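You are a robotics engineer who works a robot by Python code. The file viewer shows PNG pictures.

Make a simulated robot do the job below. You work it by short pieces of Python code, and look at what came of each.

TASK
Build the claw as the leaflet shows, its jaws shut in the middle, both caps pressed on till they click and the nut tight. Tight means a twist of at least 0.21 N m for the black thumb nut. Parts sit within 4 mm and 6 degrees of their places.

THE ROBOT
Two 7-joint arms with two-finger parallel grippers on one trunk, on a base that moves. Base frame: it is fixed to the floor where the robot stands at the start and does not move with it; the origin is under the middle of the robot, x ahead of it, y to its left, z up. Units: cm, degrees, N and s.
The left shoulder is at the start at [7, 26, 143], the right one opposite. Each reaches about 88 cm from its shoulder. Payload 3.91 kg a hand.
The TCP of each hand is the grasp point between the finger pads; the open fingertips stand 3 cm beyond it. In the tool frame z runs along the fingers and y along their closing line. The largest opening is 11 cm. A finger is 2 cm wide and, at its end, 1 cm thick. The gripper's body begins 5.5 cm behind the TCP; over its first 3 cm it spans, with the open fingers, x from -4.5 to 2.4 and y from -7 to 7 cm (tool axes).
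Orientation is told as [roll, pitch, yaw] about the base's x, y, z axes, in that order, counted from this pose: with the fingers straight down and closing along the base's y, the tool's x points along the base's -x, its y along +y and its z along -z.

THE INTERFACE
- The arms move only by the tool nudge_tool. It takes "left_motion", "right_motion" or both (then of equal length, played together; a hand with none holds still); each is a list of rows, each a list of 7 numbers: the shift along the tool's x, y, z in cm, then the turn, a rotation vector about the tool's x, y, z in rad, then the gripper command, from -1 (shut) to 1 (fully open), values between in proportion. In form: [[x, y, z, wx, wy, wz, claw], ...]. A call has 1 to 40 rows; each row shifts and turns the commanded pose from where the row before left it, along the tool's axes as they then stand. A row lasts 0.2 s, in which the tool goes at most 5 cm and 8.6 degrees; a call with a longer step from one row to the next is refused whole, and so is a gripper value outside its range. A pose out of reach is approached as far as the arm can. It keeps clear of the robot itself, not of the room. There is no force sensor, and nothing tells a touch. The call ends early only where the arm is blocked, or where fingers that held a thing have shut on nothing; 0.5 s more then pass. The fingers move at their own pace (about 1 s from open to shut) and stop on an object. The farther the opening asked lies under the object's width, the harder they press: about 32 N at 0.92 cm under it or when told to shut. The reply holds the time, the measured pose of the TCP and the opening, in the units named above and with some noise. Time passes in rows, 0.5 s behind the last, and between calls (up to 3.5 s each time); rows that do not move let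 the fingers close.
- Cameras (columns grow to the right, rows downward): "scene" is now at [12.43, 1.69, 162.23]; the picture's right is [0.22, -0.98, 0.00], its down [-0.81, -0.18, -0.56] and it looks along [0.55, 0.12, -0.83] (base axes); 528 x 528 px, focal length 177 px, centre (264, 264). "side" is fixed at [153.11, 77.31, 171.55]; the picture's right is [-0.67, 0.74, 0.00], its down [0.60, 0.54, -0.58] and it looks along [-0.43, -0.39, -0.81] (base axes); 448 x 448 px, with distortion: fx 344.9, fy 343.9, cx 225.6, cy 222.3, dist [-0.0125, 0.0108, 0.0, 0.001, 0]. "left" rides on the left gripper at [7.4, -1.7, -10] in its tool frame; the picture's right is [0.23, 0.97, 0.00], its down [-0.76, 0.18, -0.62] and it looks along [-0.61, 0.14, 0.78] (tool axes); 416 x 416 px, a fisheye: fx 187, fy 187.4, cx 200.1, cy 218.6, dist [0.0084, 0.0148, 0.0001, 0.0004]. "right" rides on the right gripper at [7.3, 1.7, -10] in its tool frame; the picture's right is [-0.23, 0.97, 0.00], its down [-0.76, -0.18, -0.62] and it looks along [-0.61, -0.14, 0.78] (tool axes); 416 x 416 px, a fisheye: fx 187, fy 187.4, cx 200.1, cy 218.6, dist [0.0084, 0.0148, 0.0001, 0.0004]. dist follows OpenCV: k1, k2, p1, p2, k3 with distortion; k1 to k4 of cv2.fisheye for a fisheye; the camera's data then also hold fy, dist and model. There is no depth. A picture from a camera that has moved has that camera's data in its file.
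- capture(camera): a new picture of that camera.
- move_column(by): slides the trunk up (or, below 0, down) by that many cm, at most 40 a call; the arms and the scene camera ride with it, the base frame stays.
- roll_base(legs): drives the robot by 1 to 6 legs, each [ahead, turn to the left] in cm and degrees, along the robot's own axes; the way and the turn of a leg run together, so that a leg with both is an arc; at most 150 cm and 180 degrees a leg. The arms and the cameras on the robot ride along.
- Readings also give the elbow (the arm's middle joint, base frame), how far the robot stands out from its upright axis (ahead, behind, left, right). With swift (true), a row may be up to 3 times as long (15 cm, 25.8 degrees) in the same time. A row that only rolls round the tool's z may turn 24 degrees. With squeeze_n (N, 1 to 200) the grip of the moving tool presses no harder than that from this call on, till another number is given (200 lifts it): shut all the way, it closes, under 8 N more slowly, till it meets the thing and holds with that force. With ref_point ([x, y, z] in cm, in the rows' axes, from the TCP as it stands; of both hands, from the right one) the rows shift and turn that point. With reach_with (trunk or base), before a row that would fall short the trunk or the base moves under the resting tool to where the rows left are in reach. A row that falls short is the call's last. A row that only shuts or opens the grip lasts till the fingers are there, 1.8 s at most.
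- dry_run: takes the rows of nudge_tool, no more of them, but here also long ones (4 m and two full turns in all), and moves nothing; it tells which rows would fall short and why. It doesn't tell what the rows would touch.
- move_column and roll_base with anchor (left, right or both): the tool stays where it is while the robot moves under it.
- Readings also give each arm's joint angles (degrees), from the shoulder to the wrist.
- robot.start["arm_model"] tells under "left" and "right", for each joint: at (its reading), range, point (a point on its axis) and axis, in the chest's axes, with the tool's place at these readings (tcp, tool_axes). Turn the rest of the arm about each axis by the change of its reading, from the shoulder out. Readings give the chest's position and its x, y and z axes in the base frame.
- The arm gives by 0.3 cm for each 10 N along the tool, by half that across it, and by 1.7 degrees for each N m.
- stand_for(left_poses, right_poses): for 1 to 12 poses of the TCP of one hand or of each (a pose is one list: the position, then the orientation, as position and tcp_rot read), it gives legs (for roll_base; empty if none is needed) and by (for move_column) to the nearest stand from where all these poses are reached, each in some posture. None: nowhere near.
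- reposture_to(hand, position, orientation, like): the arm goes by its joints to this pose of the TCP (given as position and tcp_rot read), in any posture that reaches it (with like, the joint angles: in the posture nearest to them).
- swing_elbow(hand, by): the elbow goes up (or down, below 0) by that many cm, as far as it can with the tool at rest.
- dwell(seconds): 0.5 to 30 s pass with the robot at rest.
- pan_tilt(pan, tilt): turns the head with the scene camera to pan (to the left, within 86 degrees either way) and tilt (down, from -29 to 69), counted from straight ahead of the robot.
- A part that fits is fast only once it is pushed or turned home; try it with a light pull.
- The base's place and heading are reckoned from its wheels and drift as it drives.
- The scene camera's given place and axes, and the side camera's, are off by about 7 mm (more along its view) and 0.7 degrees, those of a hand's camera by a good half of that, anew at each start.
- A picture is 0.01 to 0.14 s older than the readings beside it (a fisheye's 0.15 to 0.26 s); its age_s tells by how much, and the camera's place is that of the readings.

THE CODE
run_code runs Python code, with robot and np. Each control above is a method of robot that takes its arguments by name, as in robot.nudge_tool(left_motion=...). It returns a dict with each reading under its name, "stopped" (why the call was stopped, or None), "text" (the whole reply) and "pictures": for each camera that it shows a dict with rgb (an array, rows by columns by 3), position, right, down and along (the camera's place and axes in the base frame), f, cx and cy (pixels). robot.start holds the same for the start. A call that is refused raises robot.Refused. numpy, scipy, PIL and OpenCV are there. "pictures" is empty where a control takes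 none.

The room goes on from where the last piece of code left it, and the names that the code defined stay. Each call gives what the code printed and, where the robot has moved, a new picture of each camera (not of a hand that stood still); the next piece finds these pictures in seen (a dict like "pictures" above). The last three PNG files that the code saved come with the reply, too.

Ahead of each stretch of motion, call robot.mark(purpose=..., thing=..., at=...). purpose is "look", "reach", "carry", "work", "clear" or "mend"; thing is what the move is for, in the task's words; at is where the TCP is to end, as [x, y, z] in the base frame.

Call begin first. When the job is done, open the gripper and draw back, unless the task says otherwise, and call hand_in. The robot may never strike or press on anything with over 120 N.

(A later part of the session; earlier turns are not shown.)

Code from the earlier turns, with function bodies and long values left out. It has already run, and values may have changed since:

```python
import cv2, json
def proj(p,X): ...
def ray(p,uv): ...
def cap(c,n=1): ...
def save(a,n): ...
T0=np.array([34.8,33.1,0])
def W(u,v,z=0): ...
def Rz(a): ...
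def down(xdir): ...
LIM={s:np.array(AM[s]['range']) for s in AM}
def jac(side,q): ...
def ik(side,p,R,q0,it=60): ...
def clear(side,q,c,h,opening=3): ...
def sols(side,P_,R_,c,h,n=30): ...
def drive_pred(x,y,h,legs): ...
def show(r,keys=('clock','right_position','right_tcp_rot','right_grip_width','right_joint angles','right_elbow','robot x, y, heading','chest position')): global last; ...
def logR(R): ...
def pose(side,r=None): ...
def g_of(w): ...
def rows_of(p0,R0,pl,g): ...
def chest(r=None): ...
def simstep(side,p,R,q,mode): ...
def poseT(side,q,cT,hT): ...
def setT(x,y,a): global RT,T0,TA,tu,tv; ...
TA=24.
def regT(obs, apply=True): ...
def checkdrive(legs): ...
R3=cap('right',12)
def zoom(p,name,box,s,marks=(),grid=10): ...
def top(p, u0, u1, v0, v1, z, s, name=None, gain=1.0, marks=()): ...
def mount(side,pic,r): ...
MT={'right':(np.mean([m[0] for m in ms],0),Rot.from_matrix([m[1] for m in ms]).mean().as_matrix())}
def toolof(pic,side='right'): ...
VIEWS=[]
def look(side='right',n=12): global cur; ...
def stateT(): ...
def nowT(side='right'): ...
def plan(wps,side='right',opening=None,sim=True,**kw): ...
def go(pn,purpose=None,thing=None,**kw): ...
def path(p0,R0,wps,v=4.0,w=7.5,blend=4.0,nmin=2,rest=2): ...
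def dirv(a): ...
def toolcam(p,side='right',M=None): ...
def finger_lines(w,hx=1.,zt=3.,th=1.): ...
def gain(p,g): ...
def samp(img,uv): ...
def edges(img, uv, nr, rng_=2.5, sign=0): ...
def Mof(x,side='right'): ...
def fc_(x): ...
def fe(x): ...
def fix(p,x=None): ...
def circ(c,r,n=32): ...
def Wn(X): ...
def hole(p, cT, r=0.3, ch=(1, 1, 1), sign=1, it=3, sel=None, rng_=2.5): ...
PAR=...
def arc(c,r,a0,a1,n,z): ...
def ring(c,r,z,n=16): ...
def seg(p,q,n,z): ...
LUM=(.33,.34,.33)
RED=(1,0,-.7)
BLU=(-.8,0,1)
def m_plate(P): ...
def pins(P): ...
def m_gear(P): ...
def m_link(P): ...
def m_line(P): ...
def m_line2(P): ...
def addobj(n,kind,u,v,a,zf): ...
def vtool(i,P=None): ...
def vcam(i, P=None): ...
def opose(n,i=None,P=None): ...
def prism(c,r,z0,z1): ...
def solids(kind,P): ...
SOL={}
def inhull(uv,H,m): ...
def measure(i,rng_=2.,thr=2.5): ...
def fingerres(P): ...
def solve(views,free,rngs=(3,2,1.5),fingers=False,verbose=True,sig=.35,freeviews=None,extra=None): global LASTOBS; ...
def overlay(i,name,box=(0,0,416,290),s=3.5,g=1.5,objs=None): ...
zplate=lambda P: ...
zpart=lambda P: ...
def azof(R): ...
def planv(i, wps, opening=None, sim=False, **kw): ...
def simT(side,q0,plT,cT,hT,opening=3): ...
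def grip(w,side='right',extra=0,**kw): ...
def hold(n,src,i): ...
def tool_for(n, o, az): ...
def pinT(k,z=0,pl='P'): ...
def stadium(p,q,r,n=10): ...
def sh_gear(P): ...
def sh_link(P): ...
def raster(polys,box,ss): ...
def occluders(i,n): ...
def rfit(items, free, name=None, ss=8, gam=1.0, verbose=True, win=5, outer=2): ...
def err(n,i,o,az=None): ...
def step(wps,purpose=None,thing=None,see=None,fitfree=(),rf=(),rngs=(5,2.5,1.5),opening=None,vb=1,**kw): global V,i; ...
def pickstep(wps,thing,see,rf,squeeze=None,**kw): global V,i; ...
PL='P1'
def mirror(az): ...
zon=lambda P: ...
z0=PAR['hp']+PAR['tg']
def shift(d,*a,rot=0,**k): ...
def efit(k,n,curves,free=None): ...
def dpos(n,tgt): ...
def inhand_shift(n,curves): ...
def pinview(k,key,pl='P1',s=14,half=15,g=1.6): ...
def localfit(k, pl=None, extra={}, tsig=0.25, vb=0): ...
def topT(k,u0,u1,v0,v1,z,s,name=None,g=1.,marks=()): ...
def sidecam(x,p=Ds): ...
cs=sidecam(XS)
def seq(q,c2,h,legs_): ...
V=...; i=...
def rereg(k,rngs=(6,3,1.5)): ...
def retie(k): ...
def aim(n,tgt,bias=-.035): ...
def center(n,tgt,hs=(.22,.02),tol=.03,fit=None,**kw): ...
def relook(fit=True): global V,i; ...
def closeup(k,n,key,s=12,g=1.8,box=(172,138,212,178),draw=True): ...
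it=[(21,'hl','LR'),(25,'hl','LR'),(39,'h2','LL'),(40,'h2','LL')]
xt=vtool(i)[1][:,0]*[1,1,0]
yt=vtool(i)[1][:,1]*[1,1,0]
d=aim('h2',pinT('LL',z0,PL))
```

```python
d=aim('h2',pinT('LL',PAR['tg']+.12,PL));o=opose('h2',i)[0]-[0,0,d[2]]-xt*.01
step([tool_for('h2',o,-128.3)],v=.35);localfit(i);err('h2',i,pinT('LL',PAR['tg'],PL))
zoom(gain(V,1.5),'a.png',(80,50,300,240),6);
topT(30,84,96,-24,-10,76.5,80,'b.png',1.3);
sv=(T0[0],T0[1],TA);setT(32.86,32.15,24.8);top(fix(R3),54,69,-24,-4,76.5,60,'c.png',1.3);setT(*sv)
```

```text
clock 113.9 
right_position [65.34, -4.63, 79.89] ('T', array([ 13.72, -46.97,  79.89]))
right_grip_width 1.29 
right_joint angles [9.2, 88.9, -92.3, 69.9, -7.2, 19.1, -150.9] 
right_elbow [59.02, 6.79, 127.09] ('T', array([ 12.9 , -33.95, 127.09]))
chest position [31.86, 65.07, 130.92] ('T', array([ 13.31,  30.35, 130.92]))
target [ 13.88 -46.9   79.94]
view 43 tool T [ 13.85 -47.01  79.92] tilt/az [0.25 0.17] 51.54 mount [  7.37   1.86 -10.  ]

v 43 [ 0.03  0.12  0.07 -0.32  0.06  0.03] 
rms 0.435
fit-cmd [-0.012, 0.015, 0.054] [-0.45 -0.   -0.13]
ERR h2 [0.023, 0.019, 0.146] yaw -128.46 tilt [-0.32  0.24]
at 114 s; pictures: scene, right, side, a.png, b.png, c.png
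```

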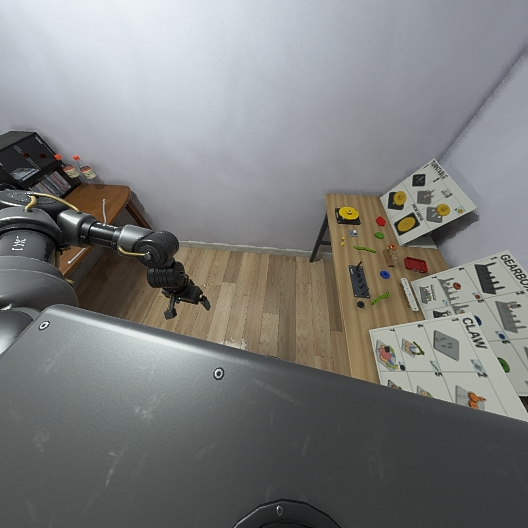

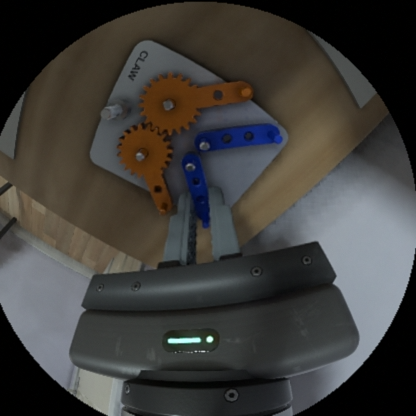

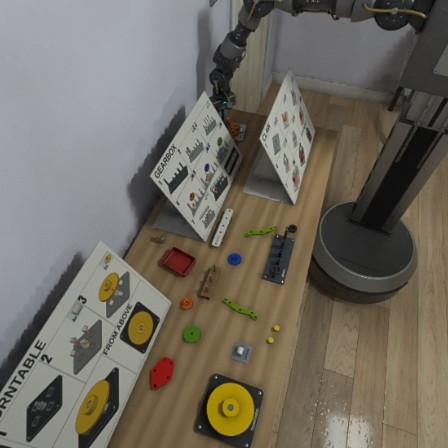

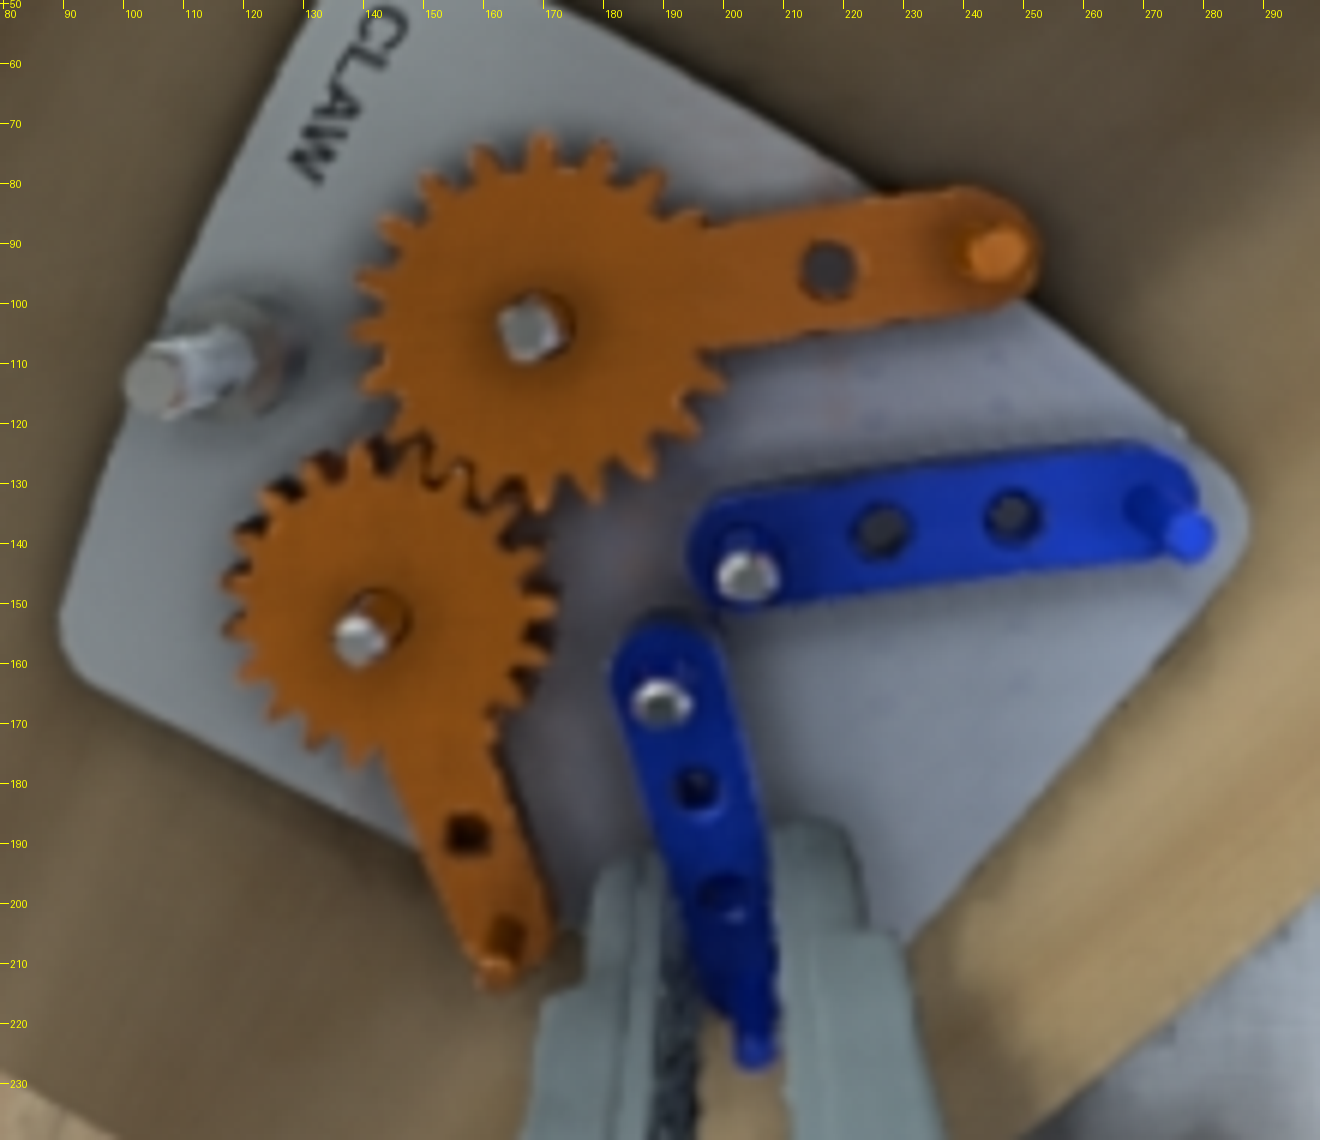

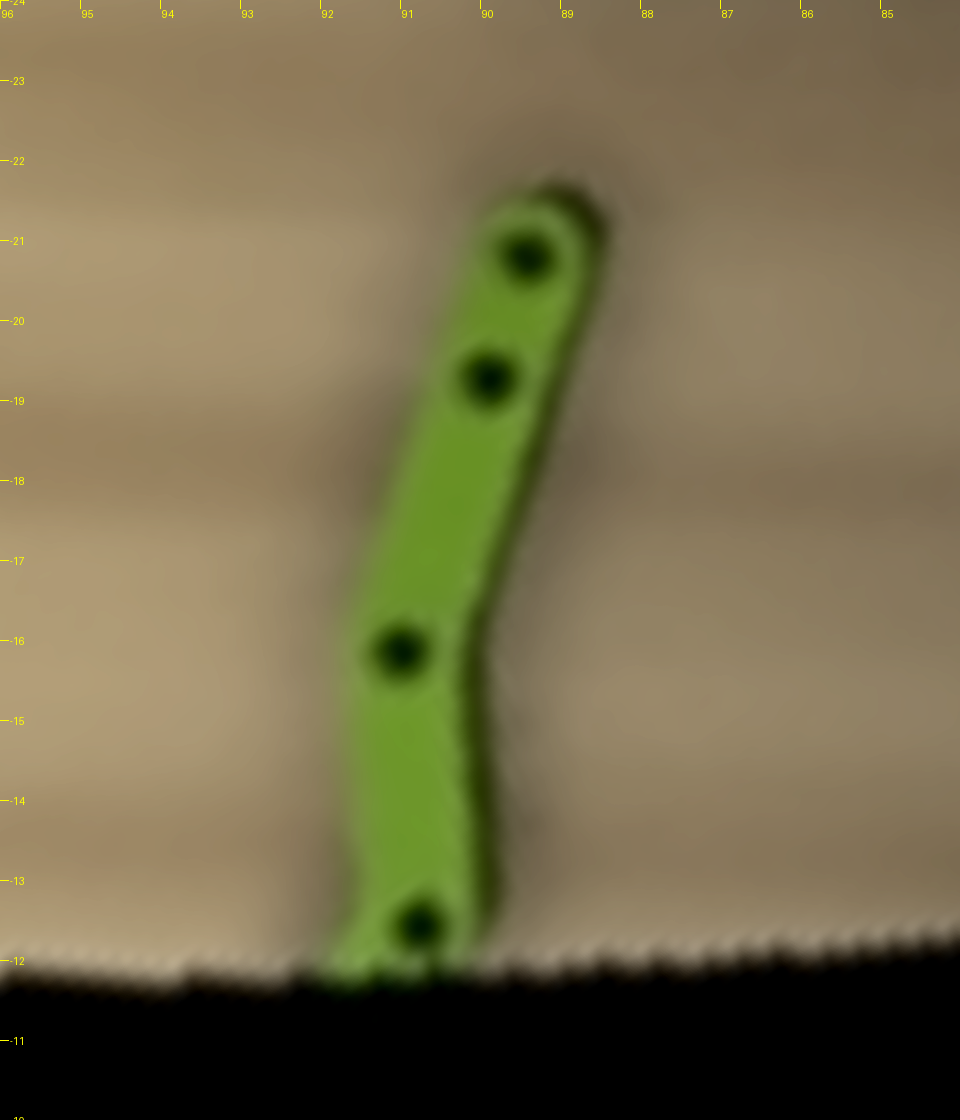

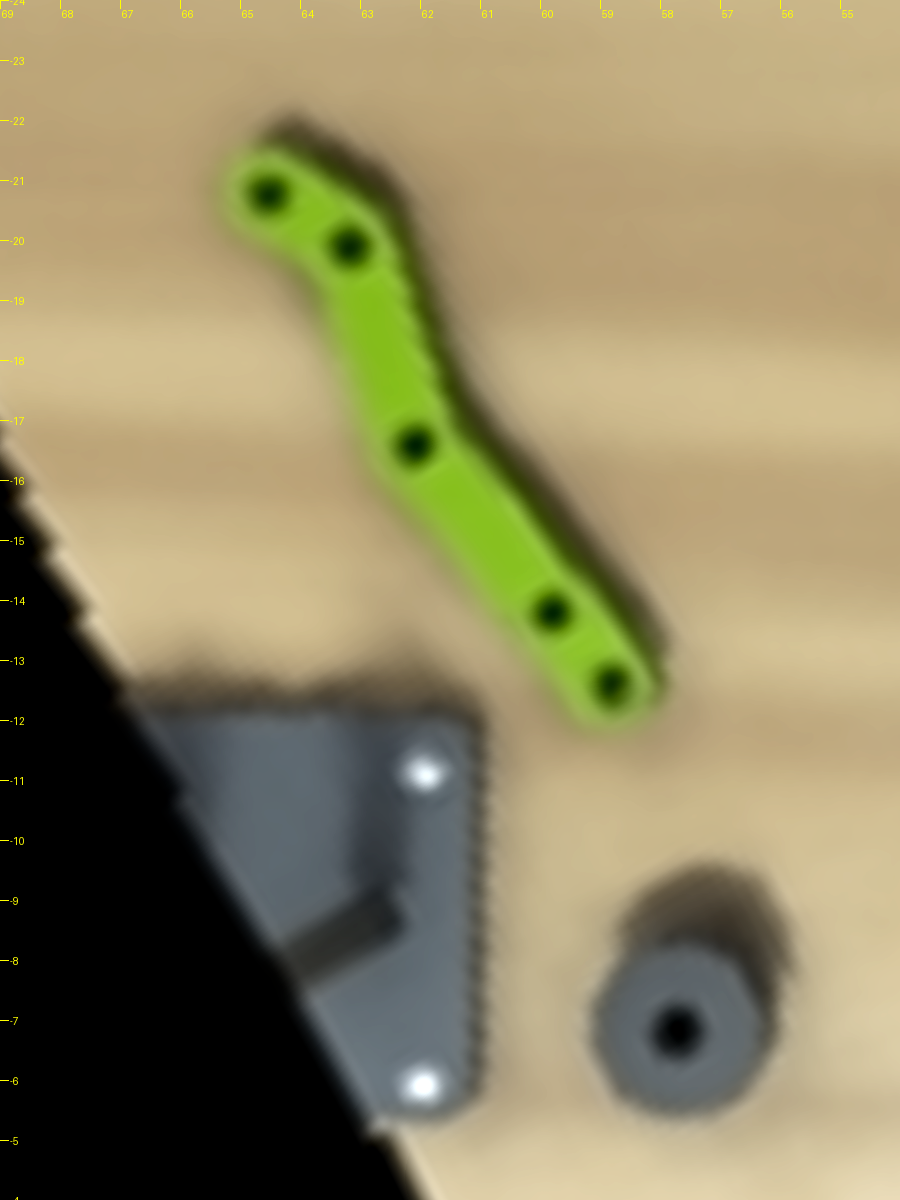

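```python
cT,hT=stateT();print(cT,hT)
for fw in(25,38,50,60):
    x,y,h=drive_pred(cT[0],cT[1],hT,[[fw,0]]);c2=np.array([x,y,cT[2]]);print('stand',c2)
    ss=sorted(sols('right',[62.9,-18.7,79],down(108.2),c2,h,40),key=lambda s:s[3][0]);lastu=None
    for s in ss:
        if s[0]>2 and (lastu is None or np.linalg.norm(s[3]-lastu)>5): print('  ',s[2].round(0),s[3].round(0),s[0]);lastu=s[3]
```

```text
[ 13.31  30.35 130.92] -7.005273860279424
stand [ 38.13  27.3  130.92]
   [ -11.   15.    5.  111.   57. -108.    7.] [37. -9. 94.] 2.8
   [   1.  -12.   53.  112.  -31. -106.   41.] [45.  5. 93.] 4.3
   [  41.   67.  -86.  111.  -55.  -30. -172.] [ 49. -34. 118.] 8.6
   [  15.  -16.   76.  110.  -67. -110.   55.] [53.  7. 95.] 3.1
   [  76.   61. -137.  112.  -34.  -26. -164.] [ 57. -33. 124.] 8.7
   [  23.  -16.   88.  108.  -84. -114.   59.] [57.  6. 97.] 2.9
   [  54.  -13.  101.  108.   83.  -40. -121.] [ 72.   3. 108.] 8.7
   [  81.    7.  147.  112.   38.  -27. -136.] [ 77. -10. 123.] 8.7
stand [ 51.03  25.72 130.92]
   [ -29.   18.    2.  122.   84. -107.  -11.] [ 39. -11.  98.] 2.6
   [-31.  56.  -6. 123. -70. -46. 171.] [ 43. -31. 111.] 3.0
   [ -20.  -12.   41.  124.   22. -102.    1.] [45.  6. 95.] 8.7
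   [  -4.  -23.   71.  124.  -19. -102.   11.] [55. 11. 95.] 8.1
   [  15.  -23.  100.  123.  -53. -104.   19.] [65. 10. 96.] 7.0
   [  25.  -19.  116.  122.  -73. -105.   22.] [70.  7. 97.] 6.5
   [  55.    1.  126.  122.   82.  -47. -156.] [ 84.  -8. 108.] 8.7
   [  69.   16.  147.  123.   55.  -44. -161.] [ 85. -17. 115.] 8.7
stand [ 62.94  24.25 130.92]
   [ -36.   -4.   29.  125.   84. -103.  -45.] [47.  1. 99.] 8.7
   [ -31.  -11.   39.  126.   69. -102.  -43.] [50.  5. 98.] 8.7
   [-61.  67. -15. 127. -18. -46. 145.] [ 51. -35. 121.] 7.5
   [130. 105. 146. 127.  -7. -46. 147.] [ 55. -37. 122.] 8.2
   [ -23.  -20.   55.  126.   48. -101.  -40.] [56.  9. 97.] 8.7
   [170. 100.  96. 127.   6. -46. 150.] [ 61. -39. 122.] 8.5
   [  32.   77. -135.  127.   17.  -46.  152.] [ 66. -39. 121.] 8.7
   [  27.  -13.  139.  126.  -51. -101.  -22.] [82.  3. 97.] 8.7
stand [ 72.87  23.03 130.92]
   [-65.   8.  42. 122. -63. -43. 104.] [ 43.  -7. 113.] 4.8
   [110. 112. 147. 123.  18. -39. 124.] [ 59. -36. 123.] 6.8
   [ -29.  -17.   60.  121.   84. -108.  -79.] [61.  7. 98.] 8.7
   [120. 108. 132. 123.  25. -39. 126.] [ 61. -37. 122.] 6.9
   [ -26.  -18.   65.  121.   78. -107.  -78.] [63.  7. 97.] 8.7
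   [-44.  75. -69. 123.  32. -40. 127.] [ 64. -38. 121.] 6.9
   [ -23.  -20.   70.  121.   72. -106.  -77.] [65.  8. 97.] 8.7
   [-35.  76. -80. 123.  35. -40. 128.] [ 66. -38. 121.] 7.0
   [ -21.  -21.   73.  122.   68. -106.  -77.] [66.  8. 97.] 8.7
   [-29.  76. -88. 123.  37. -40. 129.] [ 66. -39. 120.] 7.0
   [   7.   72. -134.  122.   50.  -42.  132.] [ 72. -39. 117.] 7.1
   [   3.  -21.  111.  123.   22. -103.  -66.] [79.  7. 95.] 8.7
   [  12.  -17.  126.  123.    1. -102.  -61.] [83.  4. 94.] 8.7
   [  20.   -9.  144.  123.  -24. -103.  -54.] [88. -1. 95.] 8.7
at 114 s; pictures: none, as the robot has not moved
```

```python
def simT(side,q0,plT,cT,hT,opening=3,vb=0):
    Rh=Rz(hT);q=np.array(q0,float);mc={};me=0;ml=99;lo,hi=LIM[side].T
    for n_,(a,b) in enumerate(plT):
        p_,R_=Rh.T@(a-cT),Rh.T@b;q,e=ik(side,p_,R_,q,25)
        for _ in range(3):
            g=np.maximum(q-(hi-12),0)-np.maximum(lo+12-q,0)
            if not g.any():break
            n=np.linalg.svd(jac(side,q)[3])[2][-1];q,e=ik(side,p_,R_,np.clip(q-np.clip(g@n,-4,4)*n,lo,hi),15)
        me=max(me,e);cl,pts=clear(side,q,cT,hT,opening);ml=min(ml,np.minimum(q-lo,hi-q).min())
        for k in cl: mc[k]=float(min(mc.get(k,99),cl[k]))
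        if vb and n_%vb==0: print('    ',a.round(0),round(azof(b)),q.round(0),pts[3].round(0),min(cl.values()),round(e,3))
    print(' sim',len(plT),q.round(0),'el',pts[3].round(0),mc,'lim',round(ml),'ERR' if me>2e-3 else '');return q
q0=np.array(last['right_joint angles'])
up_=[([13.9,-46.9,84],52),([17,-40,94],52),([26,-32,101.5],55)]
for fw in(0,10,18):
    x,y,h=drive_pred(cT[0],cT[1],hT,[[fw,0]]);c2=np.array([x,y,cT[2]]);print('stand',c2)
    q=seq(q0,cT,hT,[('up',up_)])
    seq(q,c2,h,[('pick',[([52,-32,101.5],70),([61,-22,91],100),([62.9,-18.7,79],108.2)]),('back',[([61,-22,91],100),([52,-32,101.5],70),([27,-34,101.5],56),([20.3,-44,90],56),([20.3,-48.8,80.5],56)])])
```

```text
stand [ 13.31  30.35 130.92]
up sim 11 [  11.  118.  -59.  124.  -37.    2. -135.] el [ 11. -30. 147.] {'claw': 5.4, 'gear': 6.6, 'turn': 64.7, 'wall': 5.0} lim 20 
pick sim 18 [ -66.  147.    3.  101.  -12.    6. -142.] el [ 45. -20. 141.] {'claw': 2.4, 'gear': 10.2, 'turn': 36.3, 'wall': 17.4} lim 0 ERR
back sim 23 [  -3.   85.  -59.   63.  -29.   19. -166.] el [ 14. -34. 125.] {'claw': 2.4, 'gear': 0.6, 'turn': 36.4, 'wall': 3.3} lim 0 ERR
stand [ 23.24  29.13 130.92]
up sim 11 [  11.  118.  -59.  124.  -37.    2. -135.] el [ 11. -30. 147.] {'claw': 5.4, 'gear': 6.6, 'turn': 64.7, 'wall': 5.0} lim 20 
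pick sim 15 [ -66.  147.   -3.  110.   -8.   -1. -147.] el [ 54. -22. 141.] {'claw': 2.5, 'gear': 9.3, 'turn': 34.7, 'wall': 16.2} lim 0 ERR
back sim 23 [   3.   89.  -94.   69.    1.   21. -153.] el [ 22. -35. 127.] {'claw': 2.5, 'gear': 0.6, 'turn': 34.9, 'wall': 3.3} lim 0 ERR
stand [ 31.18  28.16 130.92]
up sim 11 [  11.  118.  -59.  124.  -37.    2. -135.] el [ 11. -30. 147.] {'claw': 5.4, 'gear': 6.6, 'turn': 64.7, 'wall': 5.0} lim 20 
pick sim 13 [  56.   61.  -98.  101.  -55.  -22. -171.] el [ 48. -32. 119.] {'claw': 0.0, 'gear': 8.7, 'turn': 31.4, 'wall': 14.6} lim 0 ERR
back sim 26 [  18.   85. -135.   64.   28.   19. -140.] el [ 30. -36. 125.] {'claw': 2.7, 'gear': 0.6, 'turn': 31.7, 'wall': 3.3} lim 1
at 114 s; pictures: none, as the robot has not moved
```

```python
a30,R30=vtool(30);print('cam true',proj(cs,vcam(30)['position']),'nominal',proj(cs,a30+R30@MT['right'][0]),'tcp tip',proj(cs,a30+R30@[0,2,3]))
d=ray(cs,(202.7,168));o=cs['position']
for z in(-10.5,-11,-11.5,-12): t_=((z)-(R30.T@(o-a30))[2])/(R30.T@d)[2];print(R30.T@(o+t_*d-a30),t_)
o=pinT('LL',0,PL);addobj('lL','link',o[0],o[1],-128.4,zon)
a0,R0_=vtool(i)
robot.mark(purpose='clear',thing='second blue link',at=W(*(a0+[0,0,4])).round(1).tolist())
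grip(2.1)
S_={'P1':None,'gL':['h2','s0','s1'],'gR':['h2','s0','s1'],'lR':[],'lL':[],'st':None,'tb':None,'gs':None}
step([(a0+[0,0,4.5],R0_)],see=S_,v=2.,rf=['lL','lR','gL','gR']);iOpen=i
overlay(i,'a.png',(80,30,300,240),6);
```

```text
cam true [205.25 169.54] nominal [201.22 171.16] tcp tip [176.74 210.23]
[  7.82   1.29 -10.5 ] 84.42851173190319
[  7.74   1.77 -11.  ] 83.72609570233301
[  7.66   2.26 -11.5 ] 83.02367967276284
[  7.58   2.75 -12.  ] 82.32126364319265
clock 114.6 
right_position [65.35, -4.63, 79.89] ('T', array([ 13.73, -46.98,  79.89]))
right_grip_width 2.06 
clock 115.9 
right_position [65.5, -4.54, 84.54] ('T', array([ 13.91, -46.96,  84.54]))
right_grip_width 2.06 
right_joint angles [9.7, 95.8, -90.6, 77.1, -9.4, 18.6, -151.8] 
right_elbow [58.56, 6.18, 131.67] ('T', array([ 12.23, -34.3 , 131.67]))
chest position [31.88, 65.05, 130.92] ('T', array([ 13.32,  30.32, 130.92]))
target [ 13.85 -46.9   84.47]
view 44 tool T [ 13.92 -46.95  84.44] tilt/az [0.16 0.  ] 51.67 mount [ 7.38  1.72 -9.85]

v 44 [ 0.11  0.02  0.11 -0.06  0.07  0.13] 
rms 0.351
fit-cmd [0.177, -0.034, 0.089] [-0.12  0.42  0.26]
rfit lL_u=16.102 lL_v=-44.108 lL_a=-127.922 rms 3.64
rfit lR_u=17.899 lR_v=-43.951 lR_a=-40.841 rms 3.10
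rfit gL_u=14.644 gL_v=-40.787 gL_a=-128.236 rms 4.18
rfit gR_u=18.668 gR_v=-40.412 gR_a=-40.868 rms 4.31
at 116 s; pictures: scene, right, side, a.png
```

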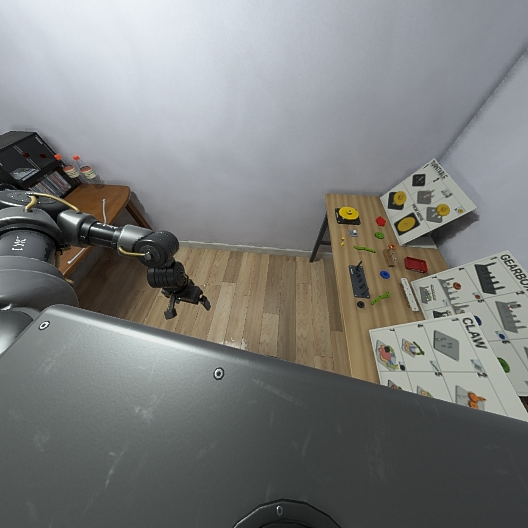

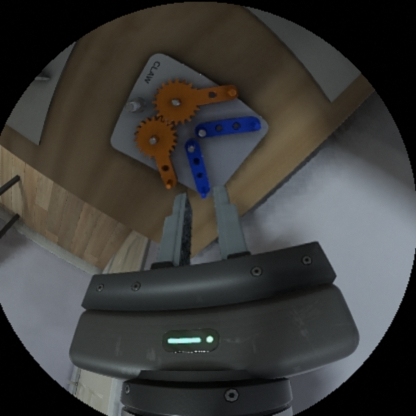

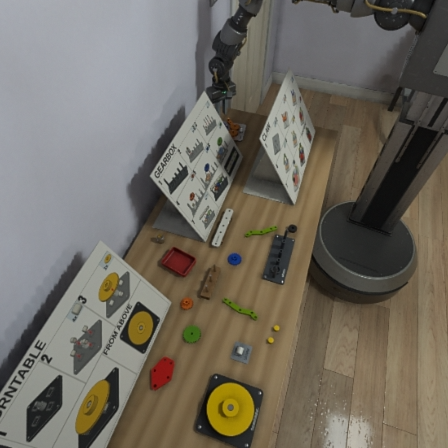

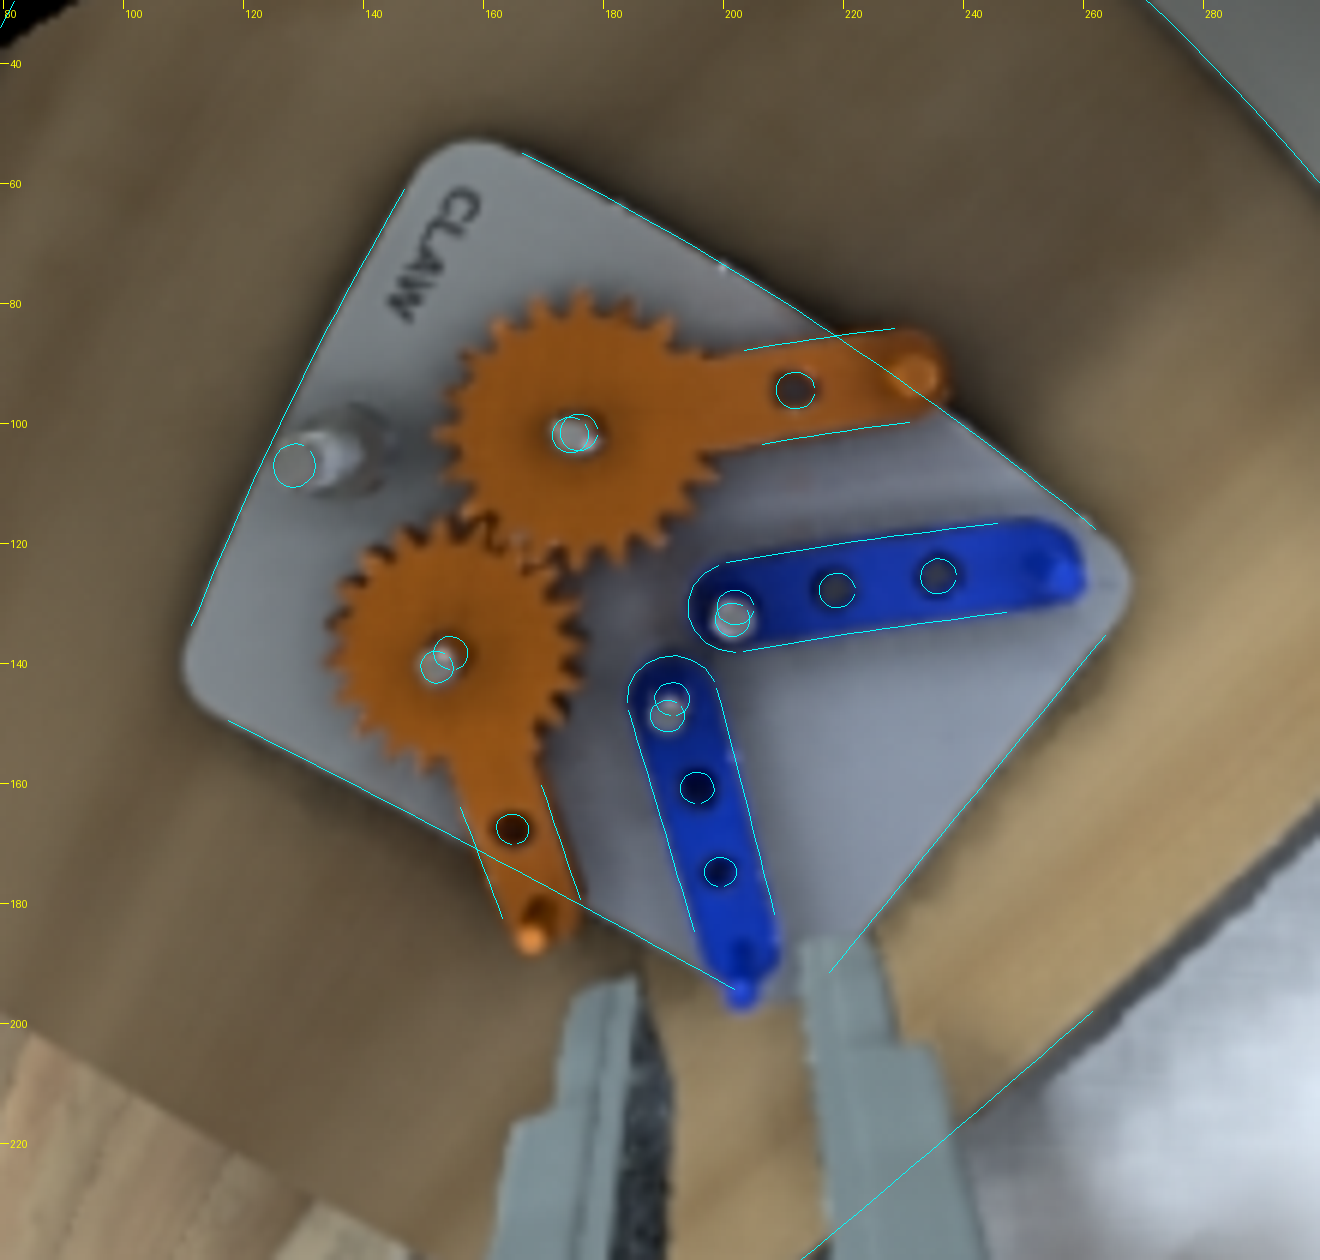

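```python
import inspect
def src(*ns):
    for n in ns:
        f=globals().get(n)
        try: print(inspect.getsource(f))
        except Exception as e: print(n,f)
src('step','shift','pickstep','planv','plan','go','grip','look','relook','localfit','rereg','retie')
```

```text
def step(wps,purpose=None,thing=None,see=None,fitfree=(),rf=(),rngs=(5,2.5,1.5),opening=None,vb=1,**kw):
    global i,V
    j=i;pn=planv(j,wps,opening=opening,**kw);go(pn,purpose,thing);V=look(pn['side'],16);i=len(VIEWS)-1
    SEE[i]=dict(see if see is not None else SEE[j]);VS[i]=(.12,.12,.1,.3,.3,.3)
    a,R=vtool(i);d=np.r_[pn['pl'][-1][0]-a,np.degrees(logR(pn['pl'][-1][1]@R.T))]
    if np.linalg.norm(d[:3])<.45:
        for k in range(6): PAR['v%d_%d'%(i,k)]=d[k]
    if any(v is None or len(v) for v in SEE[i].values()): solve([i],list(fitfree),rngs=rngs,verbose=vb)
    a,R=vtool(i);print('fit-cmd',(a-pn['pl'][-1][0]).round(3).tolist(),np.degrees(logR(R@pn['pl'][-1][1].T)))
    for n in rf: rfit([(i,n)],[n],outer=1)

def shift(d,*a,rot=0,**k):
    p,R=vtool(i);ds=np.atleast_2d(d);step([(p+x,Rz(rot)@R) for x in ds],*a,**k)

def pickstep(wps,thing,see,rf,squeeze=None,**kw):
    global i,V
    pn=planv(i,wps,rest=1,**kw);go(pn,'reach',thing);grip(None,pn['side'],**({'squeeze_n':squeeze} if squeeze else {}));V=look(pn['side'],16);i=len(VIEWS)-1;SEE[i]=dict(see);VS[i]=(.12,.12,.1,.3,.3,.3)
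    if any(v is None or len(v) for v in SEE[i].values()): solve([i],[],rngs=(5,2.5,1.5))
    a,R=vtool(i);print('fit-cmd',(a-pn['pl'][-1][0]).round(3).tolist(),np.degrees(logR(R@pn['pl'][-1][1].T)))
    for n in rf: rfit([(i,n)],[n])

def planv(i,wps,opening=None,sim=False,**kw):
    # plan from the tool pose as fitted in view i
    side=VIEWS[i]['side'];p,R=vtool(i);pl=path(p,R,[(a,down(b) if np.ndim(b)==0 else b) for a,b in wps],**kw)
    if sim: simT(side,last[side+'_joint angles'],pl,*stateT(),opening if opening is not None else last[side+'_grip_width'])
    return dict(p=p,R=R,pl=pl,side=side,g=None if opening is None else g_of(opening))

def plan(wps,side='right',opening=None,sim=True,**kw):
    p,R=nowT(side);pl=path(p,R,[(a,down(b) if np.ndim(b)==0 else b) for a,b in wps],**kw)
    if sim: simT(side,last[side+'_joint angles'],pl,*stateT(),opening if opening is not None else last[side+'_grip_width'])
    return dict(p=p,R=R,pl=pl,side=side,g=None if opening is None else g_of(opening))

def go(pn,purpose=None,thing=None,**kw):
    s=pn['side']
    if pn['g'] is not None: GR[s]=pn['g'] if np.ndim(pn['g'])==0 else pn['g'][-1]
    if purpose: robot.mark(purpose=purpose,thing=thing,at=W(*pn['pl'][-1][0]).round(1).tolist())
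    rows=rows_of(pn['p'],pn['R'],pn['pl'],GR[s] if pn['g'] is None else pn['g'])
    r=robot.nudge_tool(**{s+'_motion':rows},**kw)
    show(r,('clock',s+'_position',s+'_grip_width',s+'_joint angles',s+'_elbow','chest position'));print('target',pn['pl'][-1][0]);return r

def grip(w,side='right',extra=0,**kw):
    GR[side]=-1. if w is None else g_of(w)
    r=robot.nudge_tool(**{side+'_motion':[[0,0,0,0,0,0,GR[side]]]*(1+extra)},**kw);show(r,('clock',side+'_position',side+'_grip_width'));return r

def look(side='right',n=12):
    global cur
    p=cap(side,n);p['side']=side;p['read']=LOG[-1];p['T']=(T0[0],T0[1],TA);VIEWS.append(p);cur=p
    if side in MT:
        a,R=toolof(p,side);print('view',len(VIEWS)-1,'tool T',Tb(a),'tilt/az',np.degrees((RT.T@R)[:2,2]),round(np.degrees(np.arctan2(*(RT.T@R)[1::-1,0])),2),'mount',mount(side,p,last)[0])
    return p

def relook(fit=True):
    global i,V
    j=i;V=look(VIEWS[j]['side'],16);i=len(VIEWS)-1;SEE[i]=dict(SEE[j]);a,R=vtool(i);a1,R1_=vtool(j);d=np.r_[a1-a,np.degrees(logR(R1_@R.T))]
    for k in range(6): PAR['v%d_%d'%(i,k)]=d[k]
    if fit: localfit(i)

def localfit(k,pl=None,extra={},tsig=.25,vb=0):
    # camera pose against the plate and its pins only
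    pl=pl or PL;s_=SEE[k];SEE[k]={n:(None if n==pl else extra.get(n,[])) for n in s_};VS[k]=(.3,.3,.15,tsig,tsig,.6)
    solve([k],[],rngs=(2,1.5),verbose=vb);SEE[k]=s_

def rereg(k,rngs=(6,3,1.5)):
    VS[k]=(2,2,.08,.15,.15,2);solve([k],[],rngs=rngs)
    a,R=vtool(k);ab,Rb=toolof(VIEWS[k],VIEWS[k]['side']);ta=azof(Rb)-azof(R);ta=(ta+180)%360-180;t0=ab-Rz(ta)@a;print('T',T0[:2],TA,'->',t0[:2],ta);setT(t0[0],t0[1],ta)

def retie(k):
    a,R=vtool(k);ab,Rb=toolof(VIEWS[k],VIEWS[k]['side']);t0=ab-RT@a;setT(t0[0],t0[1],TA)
at 116 s; pictures: none, as the robot has not moved
```

```python
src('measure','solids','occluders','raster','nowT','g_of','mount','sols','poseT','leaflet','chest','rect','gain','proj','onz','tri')
print(RED,BLU,LUM, SOL)
for k,p in enumerate(VIEWS):
    try: print(k,vtool(k)[0].round(1),round(azof(vtool(k)[1])),end=' | ')
    except Exception as e: print(k,e)
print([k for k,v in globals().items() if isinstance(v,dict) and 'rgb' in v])
import os;print([f for f in os.listdir('.') if f.endswith('png')],os.getcwd())
print(last['text'])
```

```text
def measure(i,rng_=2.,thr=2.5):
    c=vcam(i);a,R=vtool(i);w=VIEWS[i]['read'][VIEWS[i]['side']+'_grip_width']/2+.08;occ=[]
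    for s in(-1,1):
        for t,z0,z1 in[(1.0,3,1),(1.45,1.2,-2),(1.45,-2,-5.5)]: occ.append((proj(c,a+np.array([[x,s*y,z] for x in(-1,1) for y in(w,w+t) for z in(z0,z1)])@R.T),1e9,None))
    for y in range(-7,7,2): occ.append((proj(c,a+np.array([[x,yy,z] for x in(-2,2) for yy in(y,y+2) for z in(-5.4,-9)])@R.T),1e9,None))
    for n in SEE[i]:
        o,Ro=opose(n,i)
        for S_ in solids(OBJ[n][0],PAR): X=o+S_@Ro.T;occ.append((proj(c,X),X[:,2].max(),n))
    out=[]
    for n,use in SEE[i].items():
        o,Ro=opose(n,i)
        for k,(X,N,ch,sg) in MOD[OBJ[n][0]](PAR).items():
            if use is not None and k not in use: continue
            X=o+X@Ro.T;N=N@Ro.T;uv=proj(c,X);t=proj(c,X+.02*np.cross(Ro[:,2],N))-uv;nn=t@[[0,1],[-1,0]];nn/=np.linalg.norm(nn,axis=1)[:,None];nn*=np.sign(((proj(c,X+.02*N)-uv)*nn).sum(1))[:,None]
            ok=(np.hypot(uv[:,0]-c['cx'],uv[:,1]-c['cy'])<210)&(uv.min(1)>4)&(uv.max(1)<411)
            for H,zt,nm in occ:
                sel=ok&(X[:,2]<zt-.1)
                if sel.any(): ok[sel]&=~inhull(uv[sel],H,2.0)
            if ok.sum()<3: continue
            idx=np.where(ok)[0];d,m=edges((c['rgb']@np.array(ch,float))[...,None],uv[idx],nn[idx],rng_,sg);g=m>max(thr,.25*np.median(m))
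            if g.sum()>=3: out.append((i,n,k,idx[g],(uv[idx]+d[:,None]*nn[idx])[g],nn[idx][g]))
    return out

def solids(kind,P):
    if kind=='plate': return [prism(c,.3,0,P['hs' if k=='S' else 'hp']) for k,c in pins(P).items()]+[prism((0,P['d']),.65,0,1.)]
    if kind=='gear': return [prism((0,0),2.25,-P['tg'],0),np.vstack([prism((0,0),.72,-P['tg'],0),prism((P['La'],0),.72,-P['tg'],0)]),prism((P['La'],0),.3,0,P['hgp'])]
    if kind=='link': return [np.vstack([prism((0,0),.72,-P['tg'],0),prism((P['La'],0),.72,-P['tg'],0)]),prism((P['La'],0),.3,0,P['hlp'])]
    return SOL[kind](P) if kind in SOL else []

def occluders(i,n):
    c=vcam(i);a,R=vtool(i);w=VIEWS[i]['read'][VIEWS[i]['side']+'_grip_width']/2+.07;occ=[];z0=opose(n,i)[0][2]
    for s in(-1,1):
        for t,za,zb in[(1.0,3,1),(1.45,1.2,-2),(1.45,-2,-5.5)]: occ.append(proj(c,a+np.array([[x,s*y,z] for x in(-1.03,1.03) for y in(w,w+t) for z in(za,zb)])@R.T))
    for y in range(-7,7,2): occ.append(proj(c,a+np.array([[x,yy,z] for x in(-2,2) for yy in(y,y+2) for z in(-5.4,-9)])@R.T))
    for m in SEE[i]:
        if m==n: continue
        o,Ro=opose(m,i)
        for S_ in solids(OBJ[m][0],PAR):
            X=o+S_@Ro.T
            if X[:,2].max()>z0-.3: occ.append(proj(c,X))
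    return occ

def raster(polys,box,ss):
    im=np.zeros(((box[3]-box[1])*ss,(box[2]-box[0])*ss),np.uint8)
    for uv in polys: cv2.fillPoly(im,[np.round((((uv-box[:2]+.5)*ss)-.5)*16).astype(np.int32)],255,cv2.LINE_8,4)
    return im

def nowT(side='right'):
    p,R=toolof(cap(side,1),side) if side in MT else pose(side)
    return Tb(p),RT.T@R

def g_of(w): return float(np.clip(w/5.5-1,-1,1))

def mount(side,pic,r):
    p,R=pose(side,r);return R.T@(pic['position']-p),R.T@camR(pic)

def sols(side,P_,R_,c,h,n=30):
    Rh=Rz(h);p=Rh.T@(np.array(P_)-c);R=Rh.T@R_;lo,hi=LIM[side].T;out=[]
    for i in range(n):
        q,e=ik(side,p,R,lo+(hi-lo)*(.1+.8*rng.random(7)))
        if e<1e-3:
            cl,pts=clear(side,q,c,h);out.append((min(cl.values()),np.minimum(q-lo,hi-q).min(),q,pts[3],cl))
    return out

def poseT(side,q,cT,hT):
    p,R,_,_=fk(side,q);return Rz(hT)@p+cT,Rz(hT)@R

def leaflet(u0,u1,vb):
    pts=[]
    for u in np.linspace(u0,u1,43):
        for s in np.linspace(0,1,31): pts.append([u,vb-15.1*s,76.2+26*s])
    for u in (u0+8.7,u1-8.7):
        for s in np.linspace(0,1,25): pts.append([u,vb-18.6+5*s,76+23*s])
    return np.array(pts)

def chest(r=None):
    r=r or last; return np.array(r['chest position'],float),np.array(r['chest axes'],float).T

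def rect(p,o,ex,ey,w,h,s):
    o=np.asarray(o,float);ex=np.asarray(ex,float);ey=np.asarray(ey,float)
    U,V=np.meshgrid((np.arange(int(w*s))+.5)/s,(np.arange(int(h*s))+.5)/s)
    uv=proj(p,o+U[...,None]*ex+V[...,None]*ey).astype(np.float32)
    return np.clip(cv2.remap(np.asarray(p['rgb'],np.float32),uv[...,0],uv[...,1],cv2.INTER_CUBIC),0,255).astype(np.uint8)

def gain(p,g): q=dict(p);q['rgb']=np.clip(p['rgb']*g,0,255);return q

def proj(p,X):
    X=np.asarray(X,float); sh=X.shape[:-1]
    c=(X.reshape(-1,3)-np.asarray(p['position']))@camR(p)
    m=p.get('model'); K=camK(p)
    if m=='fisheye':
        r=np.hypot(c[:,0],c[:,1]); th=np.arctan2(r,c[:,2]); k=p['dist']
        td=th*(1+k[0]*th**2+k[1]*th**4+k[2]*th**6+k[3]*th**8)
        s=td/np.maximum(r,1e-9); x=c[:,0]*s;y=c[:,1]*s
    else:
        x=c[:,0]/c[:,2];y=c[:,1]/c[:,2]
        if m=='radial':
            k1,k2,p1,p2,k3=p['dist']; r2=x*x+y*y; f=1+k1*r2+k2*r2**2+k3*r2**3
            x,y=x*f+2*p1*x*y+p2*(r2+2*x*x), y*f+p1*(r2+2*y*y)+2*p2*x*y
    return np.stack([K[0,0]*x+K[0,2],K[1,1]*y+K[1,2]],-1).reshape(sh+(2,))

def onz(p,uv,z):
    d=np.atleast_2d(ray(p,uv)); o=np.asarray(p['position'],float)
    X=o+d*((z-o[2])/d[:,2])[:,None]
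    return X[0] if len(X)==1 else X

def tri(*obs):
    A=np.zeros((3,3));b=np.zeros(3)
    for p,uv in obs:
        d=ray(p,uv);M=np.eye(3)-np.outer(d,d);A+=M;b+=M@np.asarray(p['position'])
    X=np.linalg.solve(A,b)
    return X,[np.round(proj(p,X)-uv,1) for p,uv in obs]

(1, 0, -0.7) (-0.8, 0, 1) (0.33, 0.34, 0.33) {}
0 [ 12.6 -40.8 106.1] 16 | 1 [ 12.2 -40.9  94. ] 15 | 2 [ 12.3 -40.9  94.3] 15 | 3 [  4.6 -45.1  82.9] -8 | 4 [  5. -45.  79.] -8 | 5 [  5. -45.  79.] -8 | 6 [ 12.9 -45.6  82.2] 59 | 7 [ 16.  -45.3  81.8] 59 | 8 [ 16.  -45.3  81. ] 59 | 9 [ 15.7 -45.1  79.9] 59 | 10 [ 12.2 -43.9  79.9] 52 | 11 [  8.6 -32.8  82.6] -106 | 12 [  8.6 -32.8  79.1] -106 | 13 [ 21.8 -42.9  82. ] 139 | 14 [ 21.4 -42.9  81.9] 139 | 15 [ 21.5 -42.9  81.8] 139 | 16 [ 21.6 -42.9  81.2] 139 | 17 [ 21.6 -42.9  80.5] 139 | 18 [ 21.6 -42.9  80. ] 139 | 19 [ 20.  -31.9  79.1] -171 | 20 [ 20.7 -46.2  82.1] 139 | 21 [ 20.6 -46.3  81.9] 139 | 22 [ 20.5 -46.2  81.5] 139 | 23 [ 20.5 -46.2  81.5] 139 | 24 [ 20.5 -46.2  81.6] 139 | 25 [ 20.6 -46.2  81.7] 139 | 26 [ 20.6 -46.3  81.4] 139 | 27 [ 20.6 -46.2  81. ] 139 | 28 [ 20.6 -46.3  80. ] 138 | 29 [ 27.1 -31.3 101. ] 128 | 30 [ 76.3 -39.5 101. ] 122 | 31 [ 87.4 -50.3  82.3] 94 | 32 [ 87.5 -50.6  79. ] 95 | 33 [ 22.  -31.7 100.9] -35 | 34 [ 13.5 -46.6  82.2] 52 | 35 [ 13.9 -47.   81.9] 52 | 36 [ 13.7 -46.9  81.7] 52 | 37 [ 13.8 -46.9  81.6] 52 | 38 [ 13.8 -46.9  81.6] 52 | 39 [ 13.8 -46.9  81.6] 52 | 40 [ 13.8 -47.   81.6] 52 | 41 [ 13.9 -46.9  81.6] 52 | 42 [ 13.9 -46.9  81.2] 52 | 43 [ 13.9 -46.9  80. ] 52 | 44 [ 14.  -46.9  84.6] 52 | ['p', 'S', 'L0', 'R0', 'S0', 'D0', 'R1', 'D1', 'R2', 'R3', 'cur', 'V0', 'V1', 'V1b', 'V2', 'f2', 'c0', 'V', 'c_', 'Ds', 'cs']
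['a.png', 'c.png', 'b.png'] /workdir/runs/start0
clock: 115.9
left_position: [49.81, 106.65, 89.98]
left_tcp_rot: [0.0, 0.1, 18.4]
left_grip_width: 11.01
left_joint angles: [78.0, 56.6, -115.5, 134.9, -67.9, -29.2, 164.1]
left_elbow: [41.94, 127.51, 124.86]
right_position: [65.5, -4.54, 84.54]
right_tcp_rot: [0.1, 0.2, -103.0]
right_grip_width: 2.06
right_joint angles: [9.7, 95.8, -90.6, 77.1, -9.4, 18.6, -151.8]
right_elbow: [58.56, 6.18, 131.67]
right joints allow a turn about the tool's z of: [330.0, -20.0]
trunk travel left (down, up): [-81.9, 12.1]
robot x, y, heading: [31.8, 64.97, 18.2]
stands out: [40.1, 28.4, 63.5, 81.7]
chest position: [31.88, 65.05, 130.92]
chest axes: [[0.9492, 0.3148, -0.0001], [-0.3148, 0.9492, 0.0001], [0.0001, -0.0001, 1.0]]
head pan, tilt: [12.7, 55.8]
at 116 s; pictures: none, as the robot has not moved
```

```python
Sn=cap('scene',16);Dn=cap('side',16)
save(np.hstack([cv2.resize(Sn['rgb'],None,fx=1.7,fy=1.7,interpolation=cv2.INTER_CUBIC)[:896],cv2.resize(Dn['rgb'],None,fx=2,fy=2,interpolation=cv2.INTER_CUBIC)]),'a.png')
topT(30,50,105,-35,0,76.56,26,'b.png',1.3)
zoom(gain(vcam(44),1.5),'c.png',(0,0,416,416),2.5,(),20);
```

```text
at 116 s; pictures: a.png, b.png, c.png
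```

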